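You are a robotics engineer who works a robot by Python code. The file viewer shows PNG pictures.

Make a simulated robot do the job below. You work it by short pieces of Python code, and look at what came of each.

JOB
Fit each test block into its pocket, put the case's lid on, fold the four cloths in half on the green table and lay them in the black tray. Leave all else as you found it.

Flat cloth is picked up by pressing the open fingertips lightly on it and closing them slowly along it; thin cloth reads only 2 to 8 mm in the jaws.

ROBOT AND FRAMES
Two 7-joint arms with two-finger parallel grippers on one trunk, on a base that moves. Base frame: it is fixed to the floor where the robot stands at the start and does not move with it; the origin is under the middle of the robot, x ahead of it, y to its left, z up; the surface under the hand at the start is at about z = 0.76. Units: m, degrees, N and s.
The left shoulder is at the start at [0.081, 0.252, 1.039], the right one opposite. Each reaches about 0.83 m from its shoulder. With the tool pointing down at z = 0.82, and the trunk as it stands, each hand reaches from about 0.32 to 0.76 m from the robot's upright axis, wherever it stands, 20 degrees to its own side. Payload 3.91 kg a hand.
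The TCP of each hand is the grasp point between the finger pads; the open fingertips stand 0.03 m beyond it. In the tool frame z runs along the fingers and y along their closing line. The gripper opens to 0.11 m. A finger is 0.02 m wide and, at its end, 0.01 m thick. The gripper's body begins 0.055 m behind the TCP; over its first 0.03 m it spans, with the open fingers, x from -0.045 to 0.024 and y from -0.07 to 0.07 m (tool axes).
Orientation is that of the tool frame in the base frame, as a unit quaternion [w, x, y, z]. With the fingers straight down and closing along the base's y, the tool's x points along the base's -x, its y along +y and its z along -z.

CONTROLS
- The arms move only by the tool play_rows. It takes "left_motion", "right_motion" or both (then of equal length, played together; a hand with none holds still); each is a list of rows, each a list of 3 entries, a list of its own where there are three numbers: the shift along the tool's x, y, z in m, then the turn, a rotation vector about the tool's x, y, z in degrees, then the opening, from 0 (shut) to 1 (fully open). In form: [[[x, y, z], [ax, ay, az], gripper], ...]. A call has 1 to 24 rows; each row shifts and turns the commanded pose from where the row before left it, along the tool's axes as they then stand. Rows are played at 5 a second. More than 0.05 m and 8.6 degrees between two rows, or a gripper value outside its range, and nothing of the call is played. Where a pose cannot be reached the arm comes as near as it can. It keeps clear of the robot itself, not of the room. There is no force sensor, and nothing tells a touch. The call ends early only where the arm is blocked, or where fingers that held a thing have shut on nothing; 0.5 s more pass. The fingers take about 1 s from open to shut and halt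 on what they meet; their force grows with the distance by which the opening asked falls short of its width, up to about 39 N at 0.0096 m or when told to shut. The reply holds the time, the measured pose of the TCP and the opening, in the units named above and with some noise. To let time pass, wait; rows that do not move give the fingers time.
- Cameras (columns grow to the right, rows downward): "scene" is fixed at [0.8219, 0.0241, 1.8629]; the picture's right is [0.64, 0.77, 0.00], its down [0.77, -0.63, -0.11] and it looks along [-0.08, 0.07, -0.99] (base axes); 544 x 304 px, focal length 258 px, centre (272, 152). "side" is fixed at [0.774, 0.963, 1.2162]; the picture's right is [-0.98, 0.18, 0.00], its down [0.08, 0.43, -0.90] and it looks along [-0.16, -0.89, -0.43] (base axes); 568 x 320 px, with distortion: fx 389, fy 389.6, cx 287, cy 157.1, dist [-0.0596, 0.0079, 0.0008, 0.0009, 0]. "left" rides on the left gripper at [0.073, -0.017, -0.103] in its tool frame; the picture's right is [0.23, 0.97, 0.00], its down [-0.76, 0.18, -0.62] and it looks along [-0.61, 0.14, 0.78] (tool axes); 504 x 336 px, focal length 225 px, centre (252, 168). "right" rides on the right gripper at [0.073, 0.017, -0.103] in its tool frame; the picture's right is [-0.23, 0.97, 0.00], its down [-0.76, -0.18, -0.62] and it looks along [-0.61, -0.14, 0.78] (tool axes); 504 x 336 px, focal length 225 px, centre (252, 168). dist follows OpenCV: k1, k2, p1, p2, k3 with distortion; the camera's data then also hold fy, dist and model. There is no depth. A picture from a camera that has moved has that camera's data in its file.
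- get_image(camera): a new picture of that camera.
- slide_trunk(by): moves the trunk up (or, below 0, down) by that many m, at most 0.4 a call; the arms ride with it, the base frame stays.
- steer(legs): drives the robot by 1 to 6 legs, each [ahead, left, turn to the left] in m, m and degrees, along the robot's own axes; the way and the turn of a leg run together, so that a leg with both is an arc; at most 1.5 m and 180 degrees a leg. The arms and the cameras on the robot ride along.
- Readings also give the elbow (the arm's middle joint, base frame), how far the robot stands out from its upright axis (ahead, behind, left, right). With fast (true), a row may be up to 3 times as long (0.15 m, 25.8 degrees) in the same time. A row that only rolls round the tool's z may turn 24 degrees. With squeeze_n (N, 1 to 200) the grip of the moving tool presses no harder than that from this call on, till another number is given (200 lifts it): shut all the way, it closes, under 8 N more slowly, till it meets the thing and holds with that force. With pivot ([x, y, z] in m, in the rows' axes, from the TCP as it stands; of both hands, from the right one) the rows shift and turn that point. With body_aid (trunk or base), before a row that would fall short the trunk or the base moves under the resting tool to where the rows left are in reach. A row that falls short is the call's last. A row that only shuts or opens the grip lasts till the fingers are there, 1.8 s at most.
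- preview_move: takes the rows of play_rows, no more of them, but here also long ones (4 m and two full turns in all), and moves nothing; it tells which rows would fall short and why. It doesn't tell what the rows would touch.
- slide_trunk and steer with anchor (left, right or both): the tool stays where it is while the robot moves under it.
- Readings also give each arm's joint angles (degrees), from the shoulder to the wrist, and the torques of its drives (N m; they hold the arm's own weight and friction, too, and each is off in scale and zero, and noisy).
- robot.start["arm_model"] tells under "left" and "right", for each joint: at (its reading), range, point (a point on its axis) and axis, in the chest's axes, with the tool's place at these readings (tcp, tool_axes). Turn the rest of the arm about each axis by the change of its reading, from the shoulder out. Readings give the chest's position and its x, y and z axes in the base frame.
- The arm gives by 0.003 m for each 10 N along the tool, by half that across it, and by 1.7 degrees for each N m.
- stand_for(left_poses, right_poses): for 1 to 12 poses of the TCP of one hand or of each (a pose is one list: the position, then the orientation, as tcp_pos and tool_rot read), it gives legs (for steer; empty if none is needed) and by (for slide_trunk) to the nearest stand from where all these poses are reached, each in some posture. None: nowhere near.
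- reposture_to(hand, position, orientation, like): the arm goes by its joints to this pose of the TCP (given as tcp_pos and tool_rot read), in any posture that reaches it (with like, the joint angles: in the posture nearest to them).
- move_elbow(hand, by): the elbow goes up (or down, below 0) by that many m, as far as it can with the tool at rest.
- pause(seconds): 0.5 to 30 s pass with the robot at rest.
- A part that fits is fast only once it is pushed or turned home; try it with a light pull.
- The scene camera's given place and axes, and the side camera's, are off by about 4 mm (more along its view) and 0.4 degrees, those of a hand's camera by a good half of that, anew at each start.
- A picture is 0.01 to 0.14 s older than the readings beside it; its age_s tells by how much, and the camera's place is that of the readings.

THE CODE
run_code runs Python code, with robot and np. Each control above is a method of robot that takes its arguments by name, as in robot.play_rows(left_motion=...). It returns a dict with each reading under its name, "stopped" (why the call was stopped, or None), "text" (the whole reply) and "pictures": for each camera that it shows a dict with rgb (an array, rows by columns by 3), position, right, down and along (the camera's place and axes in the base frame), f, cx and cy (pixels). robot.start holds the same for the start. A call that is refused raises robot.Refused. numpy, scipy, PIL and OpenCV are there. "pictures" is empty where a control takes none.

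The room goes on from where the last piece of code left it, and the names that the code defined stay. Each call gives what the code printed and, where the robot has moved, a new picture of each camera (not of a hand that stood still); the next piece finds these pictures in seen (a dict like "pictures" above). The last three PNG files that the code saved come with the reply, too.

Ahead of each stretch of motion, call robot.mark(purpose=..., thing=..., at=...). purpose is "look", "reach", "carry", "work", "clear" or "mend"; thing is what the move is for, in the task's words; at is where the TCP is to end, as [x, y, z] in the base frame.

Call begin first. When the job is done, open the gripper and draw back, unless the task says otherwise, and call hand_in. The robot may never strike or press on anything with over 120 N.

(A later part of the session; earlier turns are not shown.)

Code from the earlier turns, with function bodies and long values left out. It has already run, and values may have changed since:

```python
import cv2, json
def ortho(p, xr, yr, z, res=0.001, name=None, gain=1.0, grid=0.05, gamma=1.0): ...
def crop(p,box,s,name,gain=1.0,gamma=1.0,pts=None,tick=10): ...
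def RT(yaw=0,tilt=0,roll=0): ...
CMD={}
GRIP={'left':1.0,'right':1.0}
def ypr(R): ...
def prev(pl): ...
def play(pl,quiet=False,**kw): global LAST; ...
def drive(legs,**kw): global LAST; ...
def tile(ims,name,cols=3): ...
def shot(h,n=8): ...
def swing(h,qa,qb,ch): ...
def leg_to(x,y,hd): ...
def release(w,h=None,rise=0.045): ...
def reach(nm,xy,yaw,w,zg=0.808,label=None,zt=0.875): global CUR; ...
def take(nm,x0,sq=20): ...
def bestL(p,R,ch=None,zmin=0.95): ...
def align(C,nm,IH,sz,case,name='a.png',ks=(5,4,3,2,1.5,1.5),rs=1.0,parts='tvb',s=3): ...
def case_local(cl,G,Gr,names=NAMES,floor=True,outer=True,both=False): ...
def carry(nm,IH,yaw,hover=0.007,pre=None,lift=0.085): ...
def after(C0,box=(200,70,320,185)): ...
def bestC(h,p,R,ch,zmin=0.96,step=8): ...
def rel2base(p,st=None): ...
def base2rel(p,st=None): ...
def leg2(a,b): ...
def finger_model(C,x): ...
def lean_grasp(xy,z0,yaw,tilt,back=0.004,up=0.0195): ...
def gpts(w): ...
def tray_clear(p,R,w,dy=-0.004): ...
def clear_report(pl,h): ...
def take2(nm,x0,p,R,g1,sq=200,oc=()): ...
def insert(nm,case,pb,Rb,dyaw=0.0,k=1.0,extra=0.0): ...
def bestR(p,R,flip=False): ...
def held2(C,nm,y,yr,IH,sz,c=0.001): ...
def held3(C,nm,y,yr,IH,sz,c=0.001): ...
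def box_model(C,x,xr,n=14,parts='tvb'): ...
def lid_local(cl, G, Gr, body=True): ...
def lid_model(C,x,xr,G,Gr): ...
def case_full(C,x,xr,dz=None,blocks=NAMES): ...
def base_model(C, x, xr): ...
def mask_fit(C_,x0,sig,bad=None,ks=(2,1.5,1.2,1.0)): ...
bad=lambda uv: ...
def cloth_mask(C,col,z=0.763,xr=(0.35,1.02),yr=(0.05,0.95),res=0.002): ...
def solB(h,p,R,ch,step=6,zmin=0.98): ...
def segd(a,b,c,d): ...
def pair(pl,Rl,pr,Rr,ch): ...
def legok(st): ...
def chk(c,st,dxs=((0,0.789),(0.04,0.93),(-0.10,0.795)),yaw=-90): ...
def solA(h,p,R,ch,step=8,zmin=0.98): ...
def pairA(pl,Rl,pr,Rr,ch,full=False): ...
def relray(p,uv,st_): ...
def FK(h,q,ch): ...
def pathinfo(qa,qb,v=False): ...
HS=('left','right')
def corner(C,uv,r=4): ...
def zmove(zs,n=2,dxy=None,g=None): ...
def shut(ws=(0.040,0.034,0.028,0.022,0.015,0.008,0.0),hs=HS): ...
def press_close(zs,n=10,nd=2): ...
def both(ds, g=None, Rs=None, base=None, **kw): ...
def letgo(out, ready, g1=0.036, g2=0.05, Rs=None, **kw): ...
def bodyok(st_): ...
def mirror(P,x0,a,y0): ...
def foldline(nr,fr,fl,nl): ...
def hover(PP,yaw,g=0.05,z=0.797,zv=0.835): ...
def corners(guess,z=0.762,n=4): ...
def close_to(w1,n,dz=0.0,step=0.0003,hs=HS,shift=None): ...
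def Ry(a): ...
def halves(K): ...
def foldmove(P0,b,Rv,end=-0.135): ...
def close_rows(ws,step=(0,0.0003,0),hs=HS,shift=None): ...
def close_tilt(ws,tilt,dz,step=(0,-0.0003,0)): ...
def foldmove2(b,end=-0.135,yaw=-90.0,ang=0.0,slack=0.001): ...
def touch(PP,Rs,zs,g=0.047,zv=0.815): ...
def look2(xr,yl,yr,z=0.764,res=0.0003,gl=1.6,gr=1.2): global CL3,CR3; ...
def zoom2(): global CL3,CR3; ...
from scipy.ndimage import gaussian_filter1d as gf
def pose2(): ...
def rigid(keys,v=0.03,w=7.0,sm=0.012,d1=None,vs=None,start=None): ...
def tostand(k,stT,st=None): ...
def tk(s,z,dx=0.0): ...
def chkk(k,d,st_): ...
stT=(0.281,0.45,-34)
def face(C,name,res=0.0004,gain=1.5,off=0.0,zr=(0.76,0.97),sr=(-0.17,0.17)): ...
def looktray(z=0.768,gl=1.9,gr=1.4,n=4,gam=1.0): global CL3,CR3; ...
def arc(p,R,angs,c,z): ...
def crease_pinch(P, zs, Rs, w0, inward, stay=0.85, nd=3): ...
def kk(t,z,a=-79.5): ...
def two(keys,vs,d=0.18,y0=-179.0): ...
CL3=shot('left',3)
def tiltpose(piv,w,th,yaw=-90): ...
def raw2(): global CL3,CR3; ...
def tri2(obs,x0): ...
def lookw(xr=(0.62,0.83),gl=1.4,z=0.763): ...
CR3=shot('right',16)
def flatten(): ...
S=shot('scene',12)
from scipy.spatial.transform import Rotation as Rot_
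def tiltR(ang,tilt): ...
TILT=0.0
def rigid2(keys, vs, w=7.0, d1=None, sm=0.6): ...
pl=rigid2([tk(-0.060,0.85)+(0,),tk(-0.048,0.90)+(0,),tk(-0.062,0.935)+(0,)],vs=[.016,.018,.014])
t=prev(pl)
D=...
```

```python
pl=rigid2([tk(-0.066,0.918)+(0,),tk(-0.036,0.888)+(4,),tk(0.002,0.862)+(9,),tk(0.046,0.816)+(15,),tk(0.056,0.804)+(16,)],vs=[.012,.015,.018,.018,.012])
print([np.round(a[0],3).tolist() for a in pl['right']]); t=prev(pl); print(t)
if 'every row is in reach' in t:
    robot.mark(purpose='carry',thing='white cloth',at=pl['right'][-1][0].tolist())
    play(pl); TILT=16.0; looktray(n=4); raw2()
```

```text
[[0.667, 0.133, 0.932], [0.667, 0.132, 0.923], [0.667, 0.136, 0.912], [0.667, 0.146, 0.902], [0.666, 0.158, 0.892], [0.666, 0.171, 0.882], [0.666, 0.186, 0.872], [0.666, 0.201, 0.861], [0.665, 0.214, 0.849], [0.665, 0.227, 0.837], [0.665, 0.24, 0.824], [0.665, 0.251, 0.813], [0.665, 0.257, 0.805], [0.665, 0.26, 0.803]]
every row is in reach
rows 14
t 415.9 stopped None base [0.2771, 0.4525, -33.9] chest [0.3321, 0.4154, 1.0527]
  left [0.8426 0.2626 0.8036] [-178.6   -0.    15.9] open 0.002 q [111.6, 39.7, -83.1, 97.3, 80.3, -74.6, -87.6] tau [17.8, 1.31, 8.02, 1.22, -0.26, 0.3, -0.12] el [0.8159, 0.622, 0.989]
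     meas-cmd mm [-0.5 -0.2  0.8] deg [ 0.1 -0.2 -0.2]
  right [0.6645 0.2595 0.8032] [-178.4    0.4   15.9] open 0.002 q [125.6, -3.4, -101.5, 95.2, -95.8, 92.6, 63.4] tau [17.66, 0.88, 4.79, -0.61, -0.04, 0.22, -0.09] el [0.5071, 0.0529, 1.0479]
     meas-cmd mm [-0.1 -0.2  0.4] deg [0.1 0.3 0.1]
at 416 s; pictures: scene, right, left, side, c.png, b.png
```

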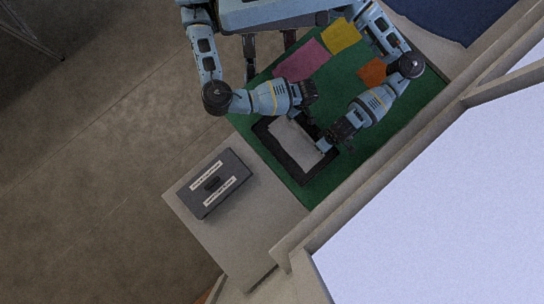

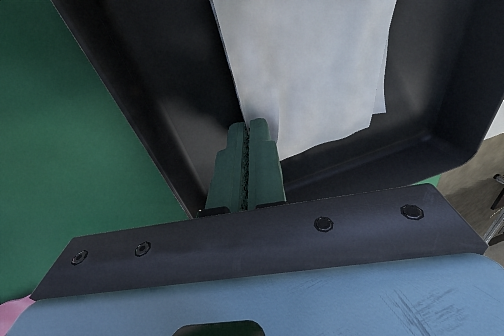

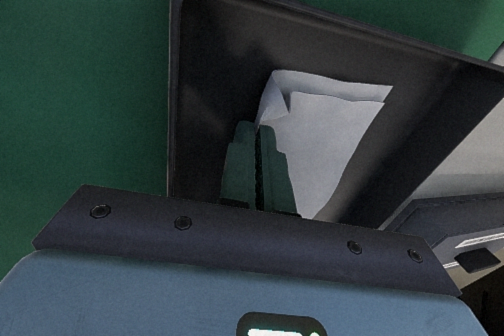

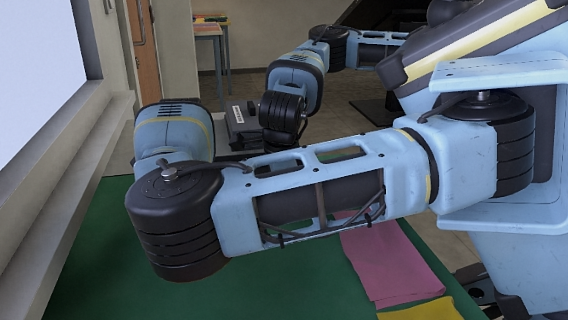

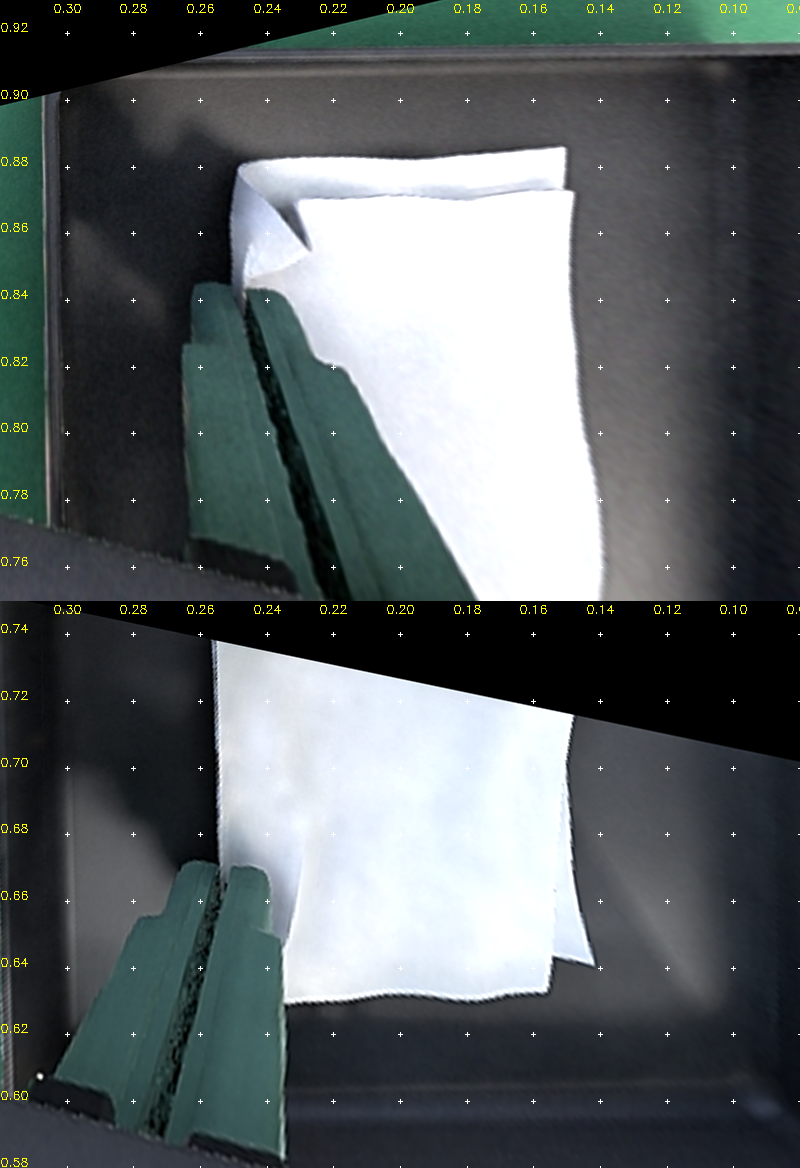

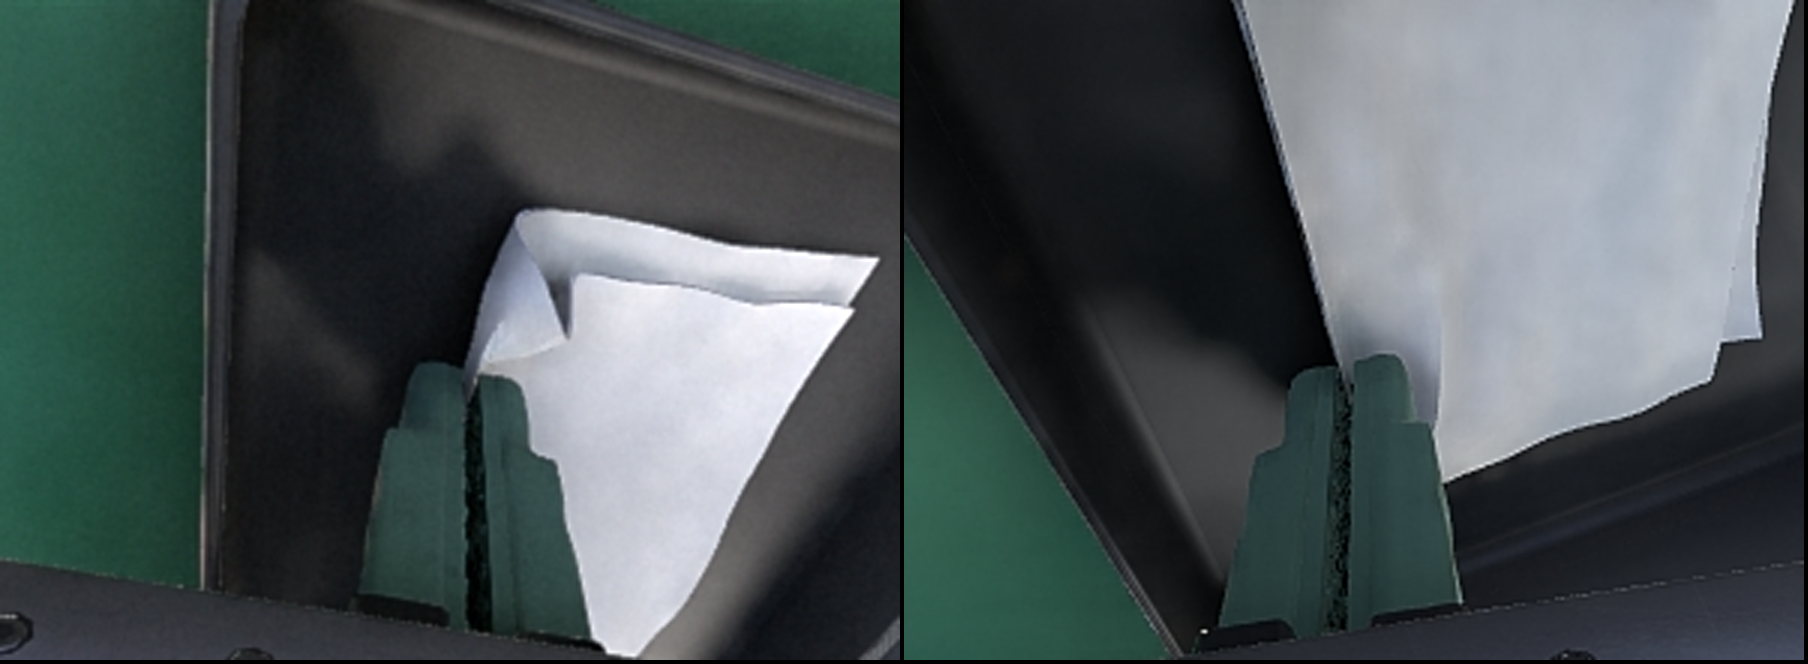

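```python
def release(steps,ang=None):
    # steps: (outward shift of the tips, up, opening, tilt)
    global TILT
    tips={h:CMD[h][0]+0.03*CMD[h][1][:,2] for h in HS}; v=tips['left']-tips['right']; a0=np.degrees(np.arctan2(-v[0],v[1]))
    o=-np.array([np.cos(np.radians(a0)),np.sin(np.radians(a0)),0]); pl={}
    for h in HS:
        R0=tiltR(a0,-TILT)@CMD[h][1]; pl[h]=[]
        for s,u,w,t in steps:
            R=tiltR(a0,t)@R0; pl[h].append((tips[h]+o*s+[0,0,u]-0.03*R[:,2],R,w/0.11))
    t=prev(pl)
    if 'every row is in reach' not in t: raise RuntimeError(t)
    r=play(pl); TILT=steps[-1][3]; return r
robot.mark(purpose='clear',thing='white cloth',at=[0.665,0.262,0.86])
release([(0.003,-0.001,0.013,15),(0.006,-0.002,0.015,13),(0.011,-0.001,0.015,11),(0.016,0.003,0.015,9),(0.019,0.012,0.015,7),(0.018,0.028,0.017,5),(0.014,0.05,0.022,2),(0.008,0.072,0.028,0)])
looktray(n=4); raw2()
```

```text
rows 8
t 418.0 stopped None base [0.2771, 0.4526, -33.9] chest [0.3325, 0.4153, 1.0499]
  left [0.8427 0.2623 0.8768] [-178.7    0.     0.2] open 0.028 q [123.4, 31.2, -84.9, 88.3, 89.6, -94.8, -87.7] tau [18.58, 0.53, 7.74, 0.4, -0.09, 0.01, -0.05] el [0.8179, 0.5691, 1.0399]
     meas-cmd mm [-0.4 -0.2  0.8] deg [-0.2 -0.  -0.4]
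  right [0.6637 0.2601 0.8768] [-178.4   -0.    -0.1] open 0.0284 q [127.4, 5.3, -89.1, 98.7, -86.1, 90.6, 58.0] tau [18.07, 0.04, 4.91, -0.89, -0.05, -0.01, -0.06] el [0.4821, 0.01, 1.061]
     meas-cmd mm [-0.9  0.7  0.8] deg [0.1 0.  0.1]
at 418 s; pictures: scene, right, left, side, c.png, b.png
```

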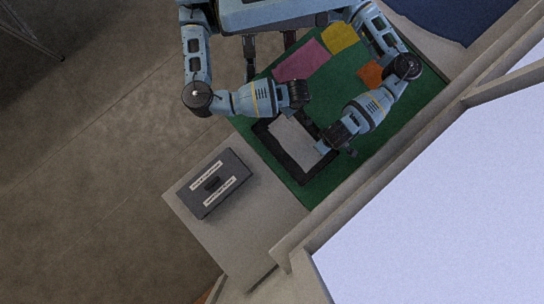

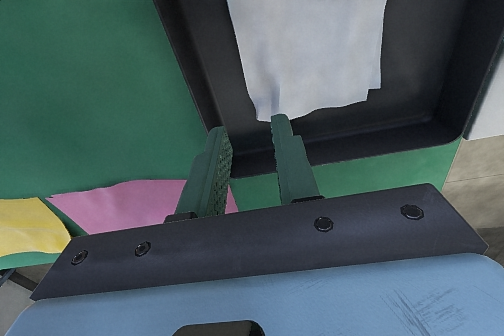

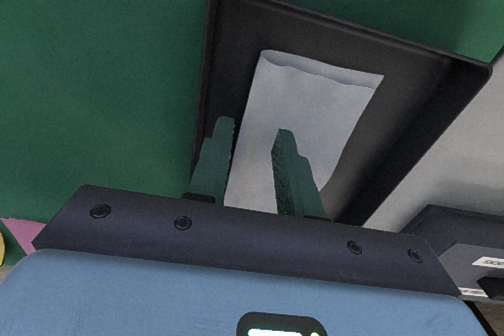

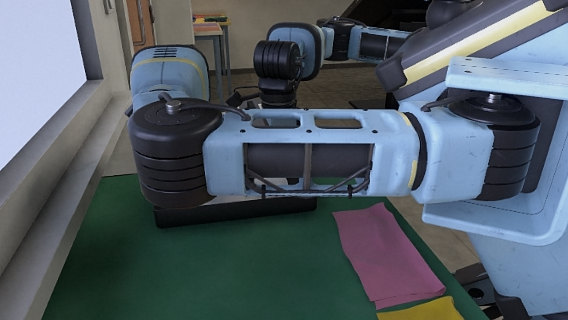

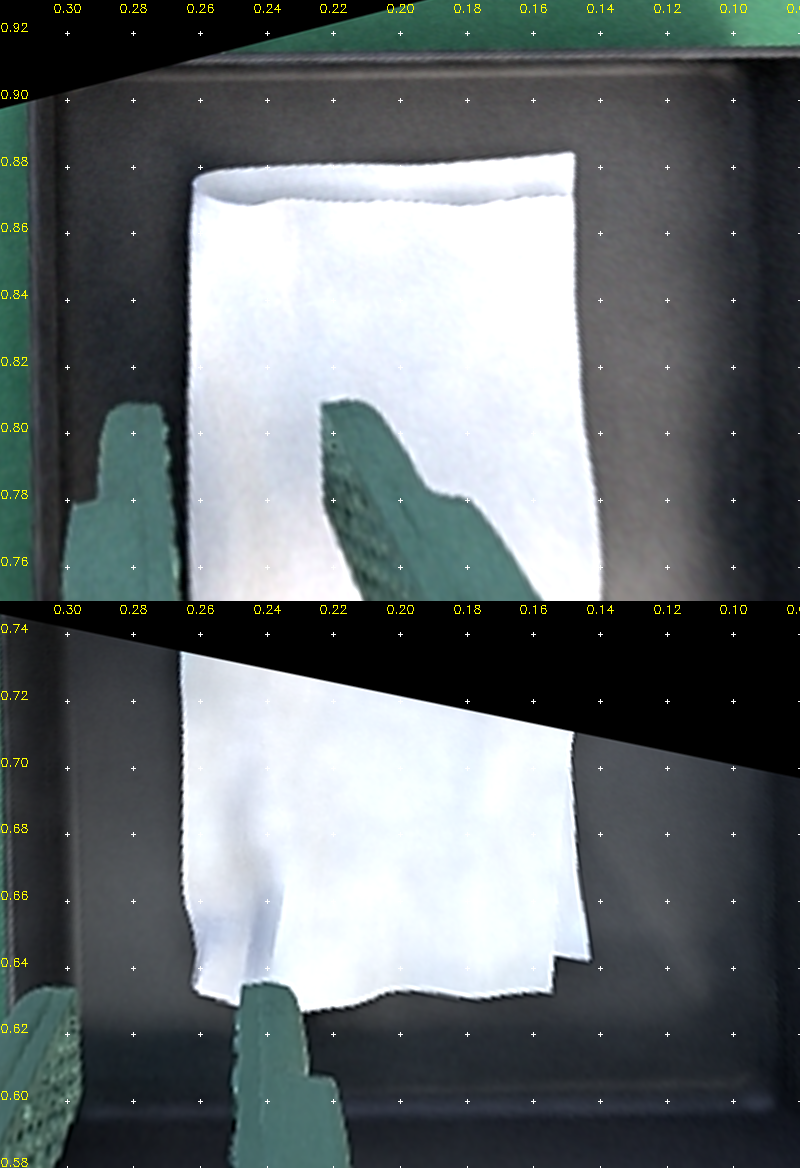

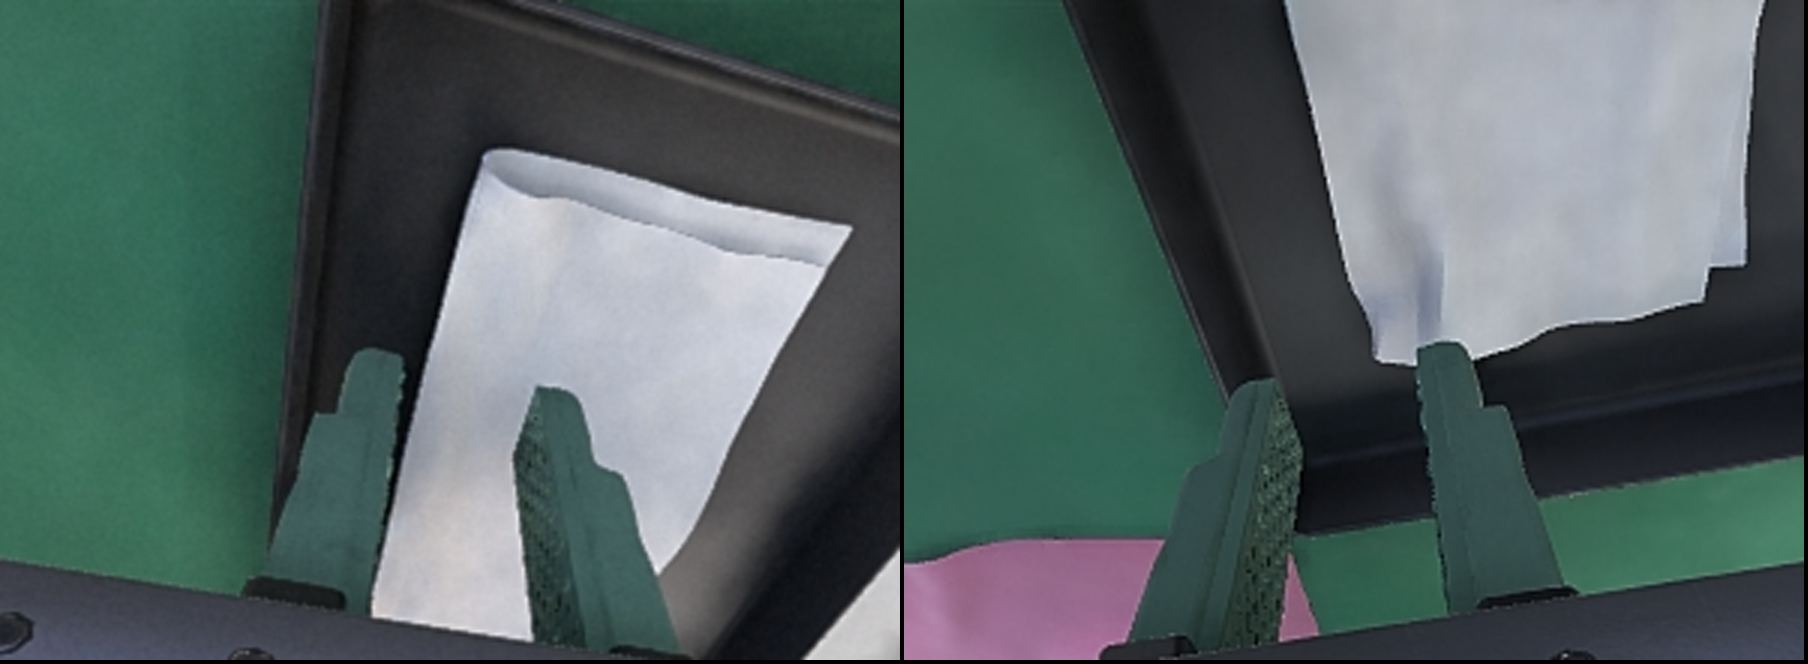

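```python
CUR='orange cloth'; stO=(0.27,0.47,20)
robot.mark(purpose='reach',thing='orange cloth',at=[0.698,0.635,0.815])
drive([leg_to(*stO)])
print(pose2())
pl=rigid2([(0.705,0.725,0.85,-8,0),(0.698,0.7255,0.818,0,0)],vs=[.03,.018],d1=0.181)
for h in HS: pl[h]=[(a,b,(0.028+0.003*min(1,(i+1)/3))/0.11) for i,(a,b,c) in enumerate(pl[h])]
t=prev(pl); print(t,len(pl['left']))
if 'every row is in reach' in t:
    play(pl)
def lookc(xr,yl,yr,gl=1.4,gr=1.2,z=0.764):
    look2(xr,yl,yr,gl=gl,gr=gr,z=z)
    tile([cv2.resize(np.clip(np.asarray(CL3['rgb'],np.float32)*1.5,0,255).astype(np.uint8)[0:220,170:470],None,fx=3,fy=3,interpolation=cv2.INTER_CUBIC),cv2.resize(np.asarray(CR3['rgb']).astype(np.uint8)[0:220,170:470],None,fx=3,fy=3,interpolation=cv2.INTER_CUBIC)],'b.png',2)
lookc((0.65,0.86),(0.72,0.89),(0.56,0.73))
```

```text
t 421.1 stopped None base [0.2686, 0.4682, 19.3] chest [0.3332, 0.489, 1.0501]
  left [0.761  0.8054 0.8766] [-125.6    0.     0.3] open 0.028 q [123.3, 31.3, -84.9, 88.5, 89.6, -94.8, -87.6] tau [19.74, -0.02, 7.57, -0.15, -0.01, -0.04, -0.03] el [0.5011, 0.9701, 1.0399]
     meas-cmd mm [0. 0. 0.] deg [0. 0. 0.]
  right [0.6561 0.6605 0.8768] [-125.3   -0.     0. ] open 0.0284 q [127.4, 5.3, -89.1, 98.7, -86.1, 90.6, 57.9] tau [17.89, 1.0, 5.04, -0.91, -0.03, -0.01, -0.07] el [0.747, 0.3649, 1.0609]
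     meas-cmd mm [0. 0. 0.] deg [0. 0. 0.]
(array([  0.7086,   0.7329,   0.8767, -35.9026]), np.float64(0.1788854941016739))
every row is in reach 8
rows 8
t 423.1 stopped None base [0.2686, 0.4682, 19.3] chest [0.3332, 0.4889, 1.0496]
  left [0.6976 0.8162 0.8183] [-89.7  -0.1   0.1] open 0.0312 q [117.6, 41.2, -87.3, 104.3, 85.1, -89.9, -46.0] tau [16.92, -0.16, 7.44, 0.47, 0.06, -0.05, -0.12] el [0.4552, 1.0071, 1.0111]
     meas-cmd mm [-0.4  0.2  0.3] deg [ 0.1 -0.1 -0. ]
  right [0.6977 0.6353 0.818 ] [-89.4   0.1  -0.1] open 0.0314 q [121.7, 11.1, -93.0, 98.4, -92.4, 87.0, 16.1] tau [18.5, -1.13, 5.09, -0.19, -0.1, -0.06, -0.01] el [0.7571, 0.333, 1.0259]
     meas-cmd mm [-0.3  0.3  0. ] deg [-0.1  0.1  0. ]
at 423 s; pictures: scene, right, left, side, c.png, b.png
```

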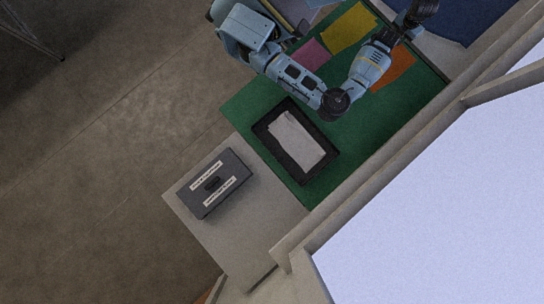

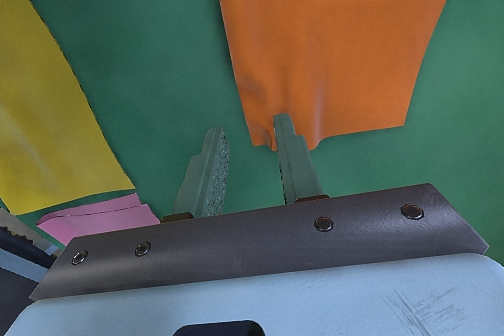

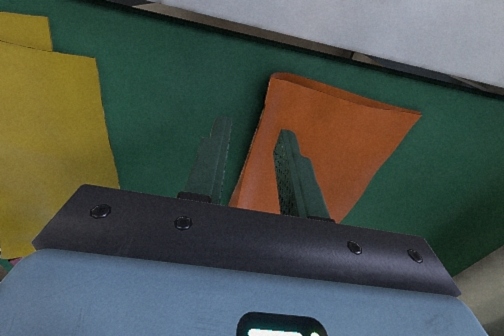

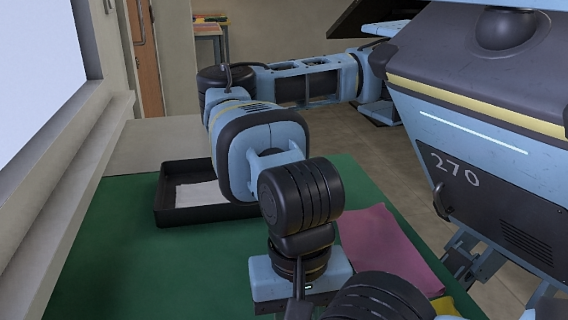

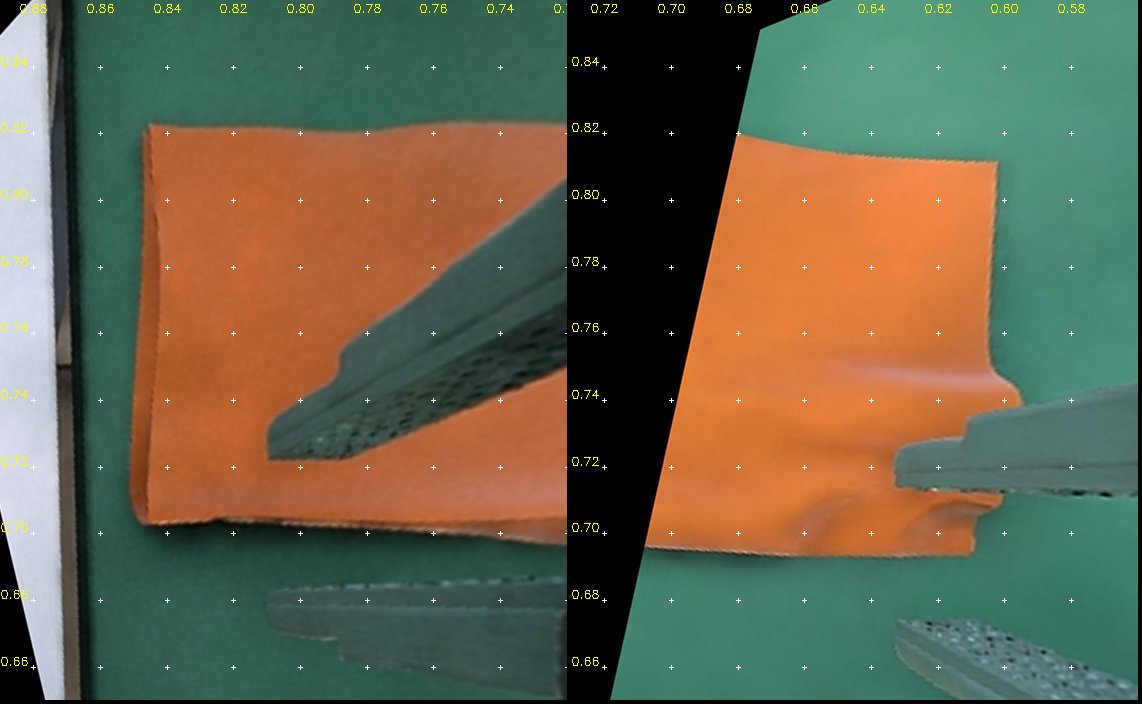

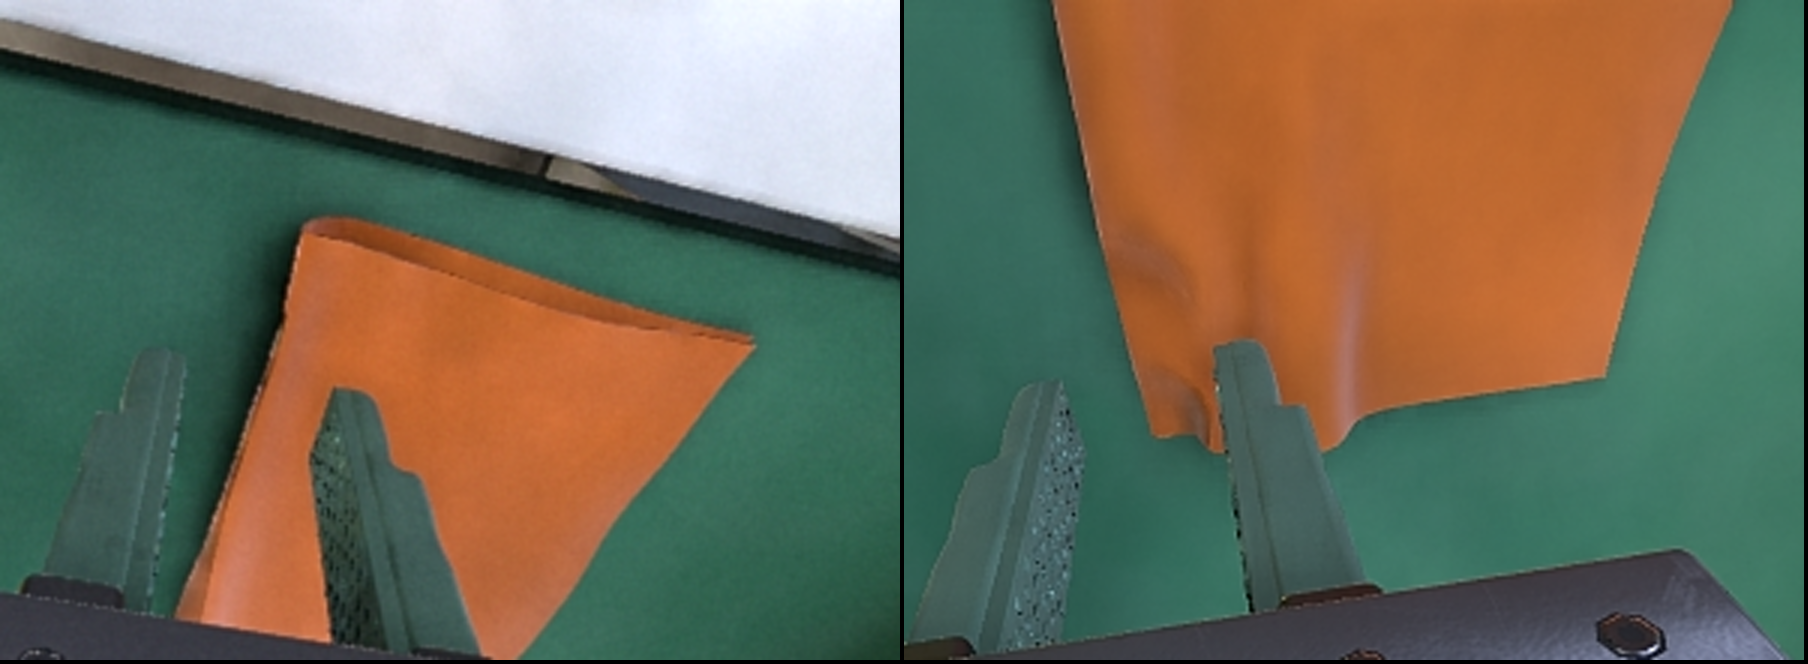

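```python
robot.mark(purpose='reach',thing='orange cloth',at=[0.71,0.637,0.788])
Rs={'left':Ry(-0.3)@RT(-92),'right':Ry(-0.7)@RT(-92)}
r=crease_pinch({'left':(0.7040,0.815),'right':(0.6960,0.636)},{'left':0.7868,'right':0.7875},Rs,{'left':0.031,'right':0.031},(0.9994,-0.035),stay=1.0,nd=4)
lookc((0.65,0.86),(0.72,0.89),(0.56,0.73))
```

```text
rows 11
t 425.9 stopped None base [0.2686, 0.4682, 19.3] chest [0.332, 0.4887, 1.0498]
  left [0.717  0.8143 0.7887] [-91.9  -0.    0.3] open 0.002 q [114.6, 38.2, -88.1, 98.8, 82.3, -87.2, -50.4] tau [16.53, 0.5, 6.96, -0.24, -0.67, 0.37, -0.06] el [0.467, 0.995, 0.996]
     meas-cmd mm [-1.9 -0.2  1.9] deg [-0.  -0.   0.1]
  right [0.7081 0.6365 0.7906] [-91.9  -0.5   0.3] open 0.0022 q [119.1, 11.2, -94.8, 96.3, -95.5, 84.6, 16.7] tau [17.0, 2.88, 3.3, -1.05, -0.63, 0.3, -0.06] el [0.756, 0.332, 1.01]
     meas-cmd mm [-2.8  1.   3.1] deg [0.5 0.4 0.1]
at 426 s; pictures: scene, right, left, side, c.png, b.png
```

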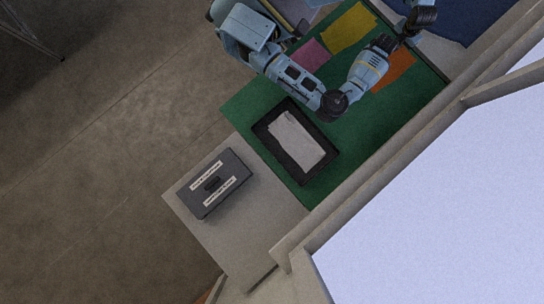

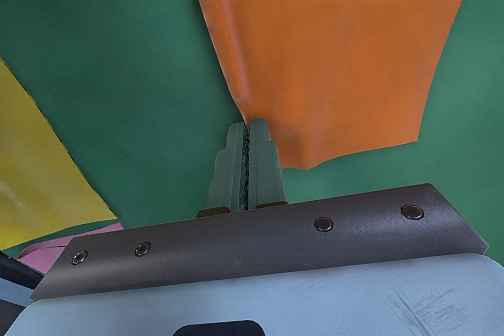

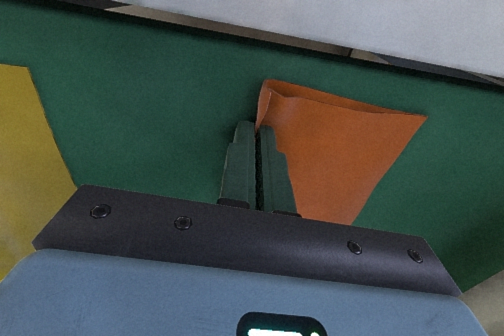

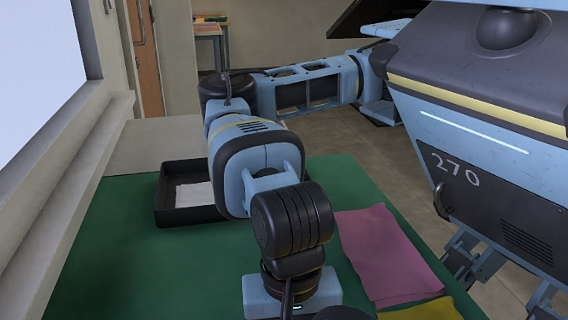

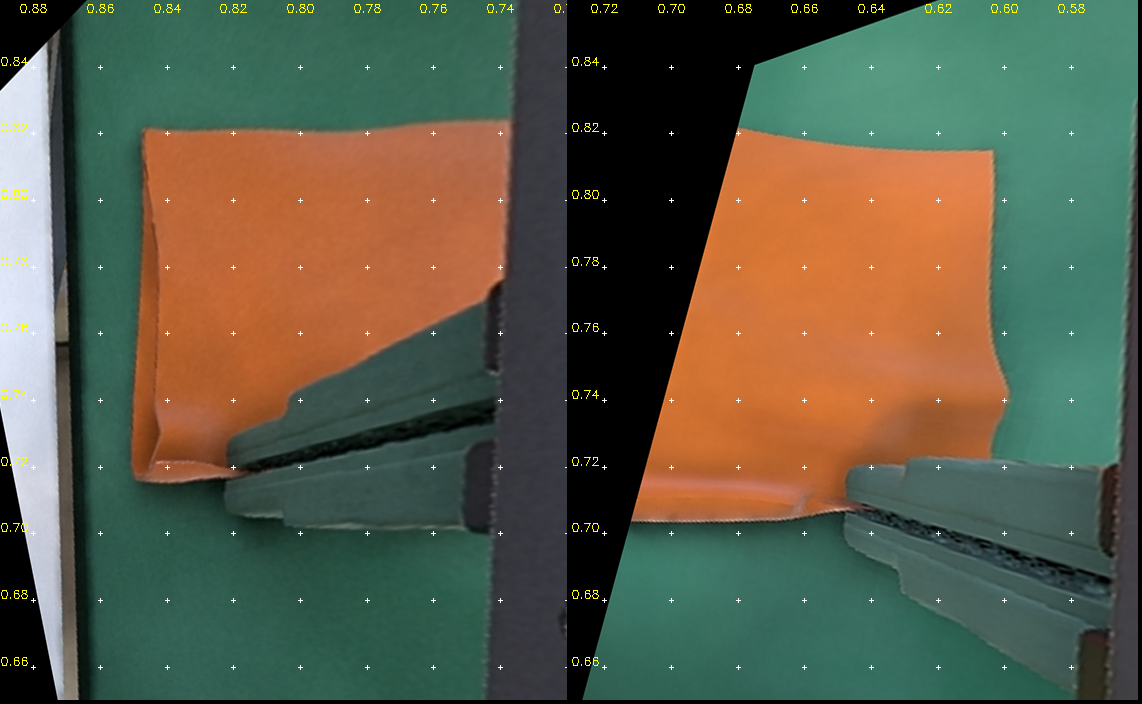

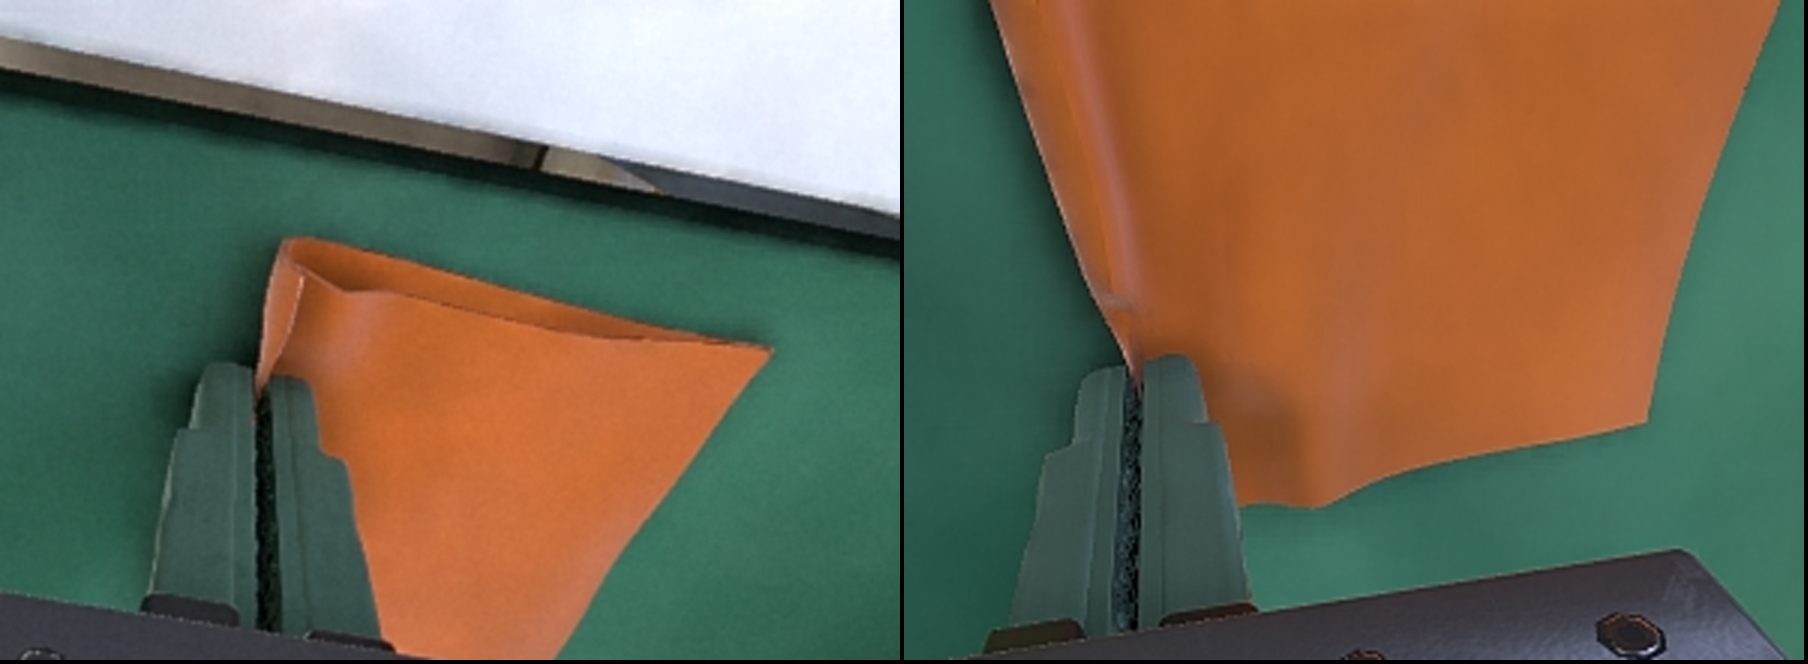

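```python
def carry(stT=stT,dx=-0.055,zc=0.972,s=-0.064,do=True,peel=0.07):
    global TILT
    TILT=0.0
    k0,d0=pose2(); kT=tk(s,zc,dx); k3=tostand(kT,stT); a=np.radians(k0[3]); n=np.array([np.cos(a),np.sin(a)])
    print(np.round(k0,3),d0,np.round(k3,3),chkk(kT,d0,stT))
    c=k0[:2]
    pl=rigid2([(*(c+n*0.001),0.802,k0[3],0),(*(c+n*0.022),0.85,k0[3],0),(*(c+n*peel),0.915,k0[3]-2,0),tuple(k3)+(0,)],vs=[.009,.016,.022,.028],d1=d0-0.001)
    t=prev(pl); print(t,len(pl['left']))
    if 'every row is in reach' not in t or not do: return pl
    robot.mark(purpose='carry',thing=CUR,at=list(map(float,kT[:3])))
    r=play(pl)
    if r['stopped'] or min(r['left_opening'],r['right_opening'])<0.001: print('check grip'); return pl
    return pl
pl=carry()
raw2()
```

```text
[ 0.715  0.725  0.787 -2.559] 0.17917868176767007 [  0.775   0.615   0.972 -35.7  ] (24, 23, np.float64(0.178))
every row is in reach 16
rows 16
t 429.7 stopped None base [0.2686, 0.4683, 19.3] chest [0.3332, 0.4888, 1.0491]
  left [0.8264 0.6865 0.9718] [-125.2   -0.     0. ] open 0.002 q [132.8, 6.8, -82.0, 63.6, 94.2, -102.2, -86.6] tau [21.19, 0.49, 6.2, -0.81, -0.07, -0.15, -0.12] el [0.5731, 0.8499, 1.0949]
     meas-cmd mm [-0.2 -0.9 -0.2] deg [ 0.  0. -0.]
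  right [0.7229 0.5426 0.9724] [-125.1   -0.3    0. ] open 0.002 q [137.0, 26.8, -83.7, 107.9, -75.0, 97.6, 47.2] tau [17.95, 0.16, 4.95, -1.59, 0.03, 0.06, 0.03] el [0.7571, 0.239, 1.113]
     meas-cmd mm [ 0.3 -0.1  0.4] deg [ 0.2 -0.2  0.1]
at 430 s; pictures: scene, right, left, side, b.png
```

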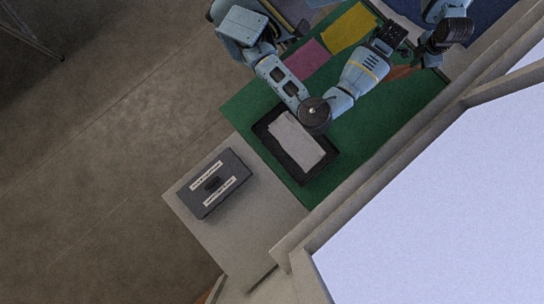

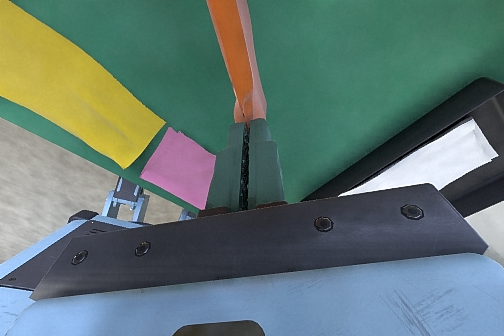

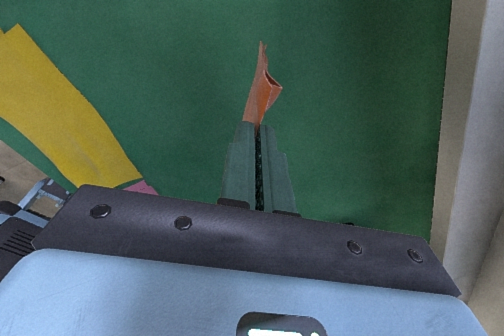

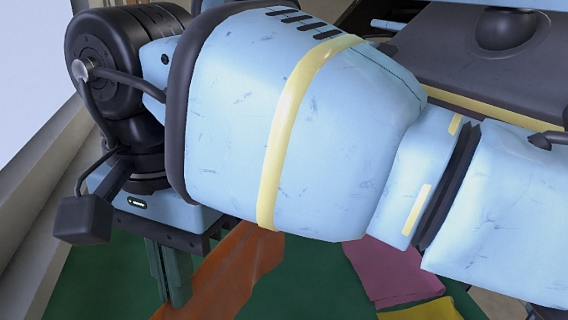

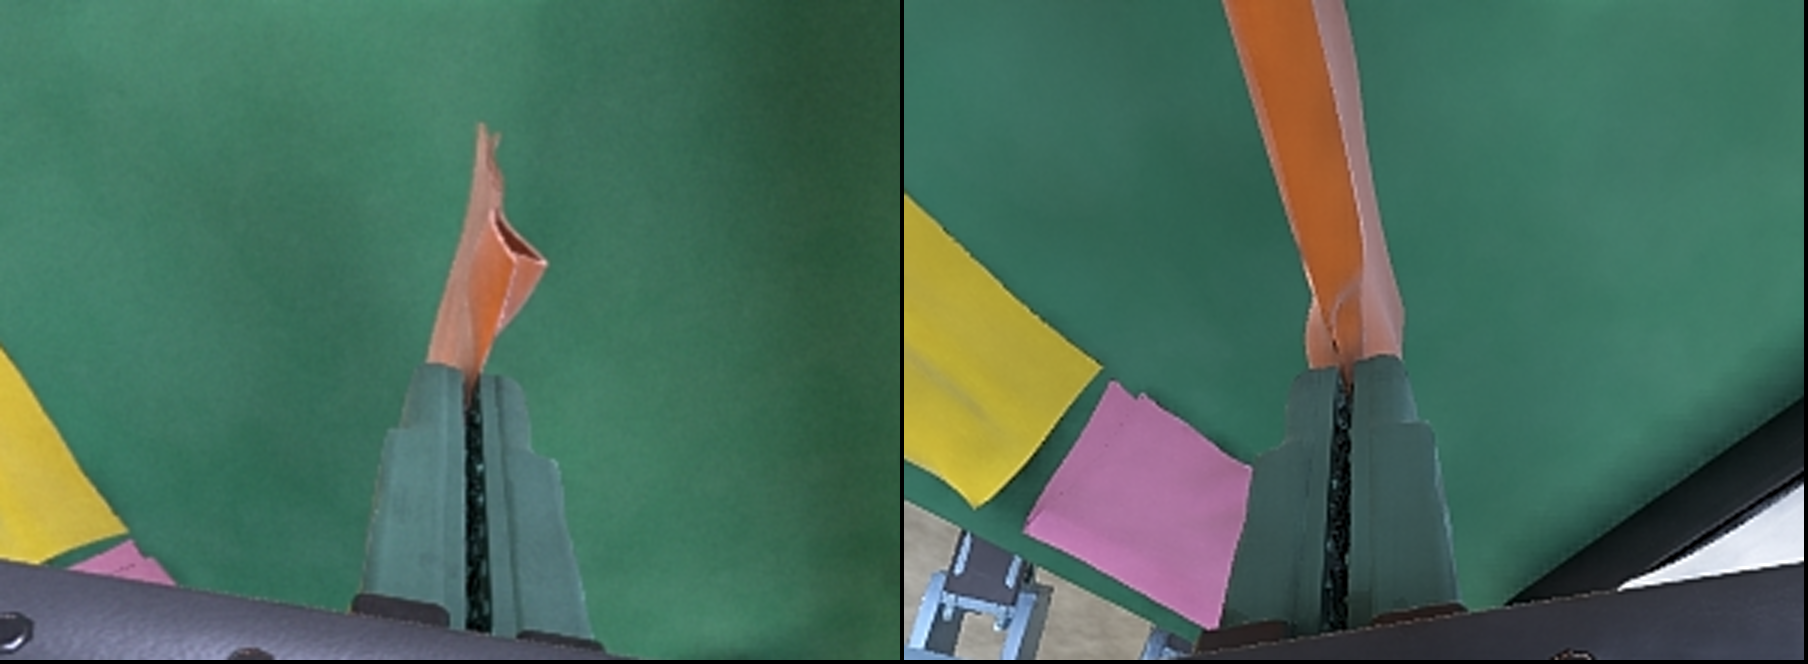

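```python
robot.mark(purpose='carry',thing=CUR,at=[0.612,0.131,0.972])
drive([leg_to(*stT)])
raw2(); D=shot('side',8); face(D,'a.png',gain=1.8,zr=(0.78,0.96)); print(pose2())
```

```text
t 433.0 stopped None base [0.2835, 0.4464, -34.2] chest [0.3382, 0.4141, 1.049]
  left [0.792  0.1381 0.9717] [-178.3   -0.    -0.1] open 0.002 q [132.8, 6.9, -82.0, 63.6, 94.2, -102.2, -86.5] tau [20.62, 0.35, 6.72, -0.59, -0.2, -0.15, -0.09] el [0.772, 0.4391, 1.0949]
     meas-cmd mm [0. 0. 0.] deg [0. 0. 0.]
  right [0.6147 0.1344 0.9721] [-178.2   -0.3    0. ] open 0.002 q [136.9, 26.8, -83.8, 107.9, -75.0, 97.6, 47.1] tau [17.73, 0.28, 4.45, -1.96, 0.1, 0.02, -0.04] el [0.3921, -0.075, 1.1132]
     meas-cmd mm [0. 0. 0.] deg [0. 0. 0.]
(array([  0.7034,   0.1362,   0.9719, -88.8045]), np.float64(0.17733860267860463))
at 435 s; pictures: scene, right, left, side, b.png, a.png
```

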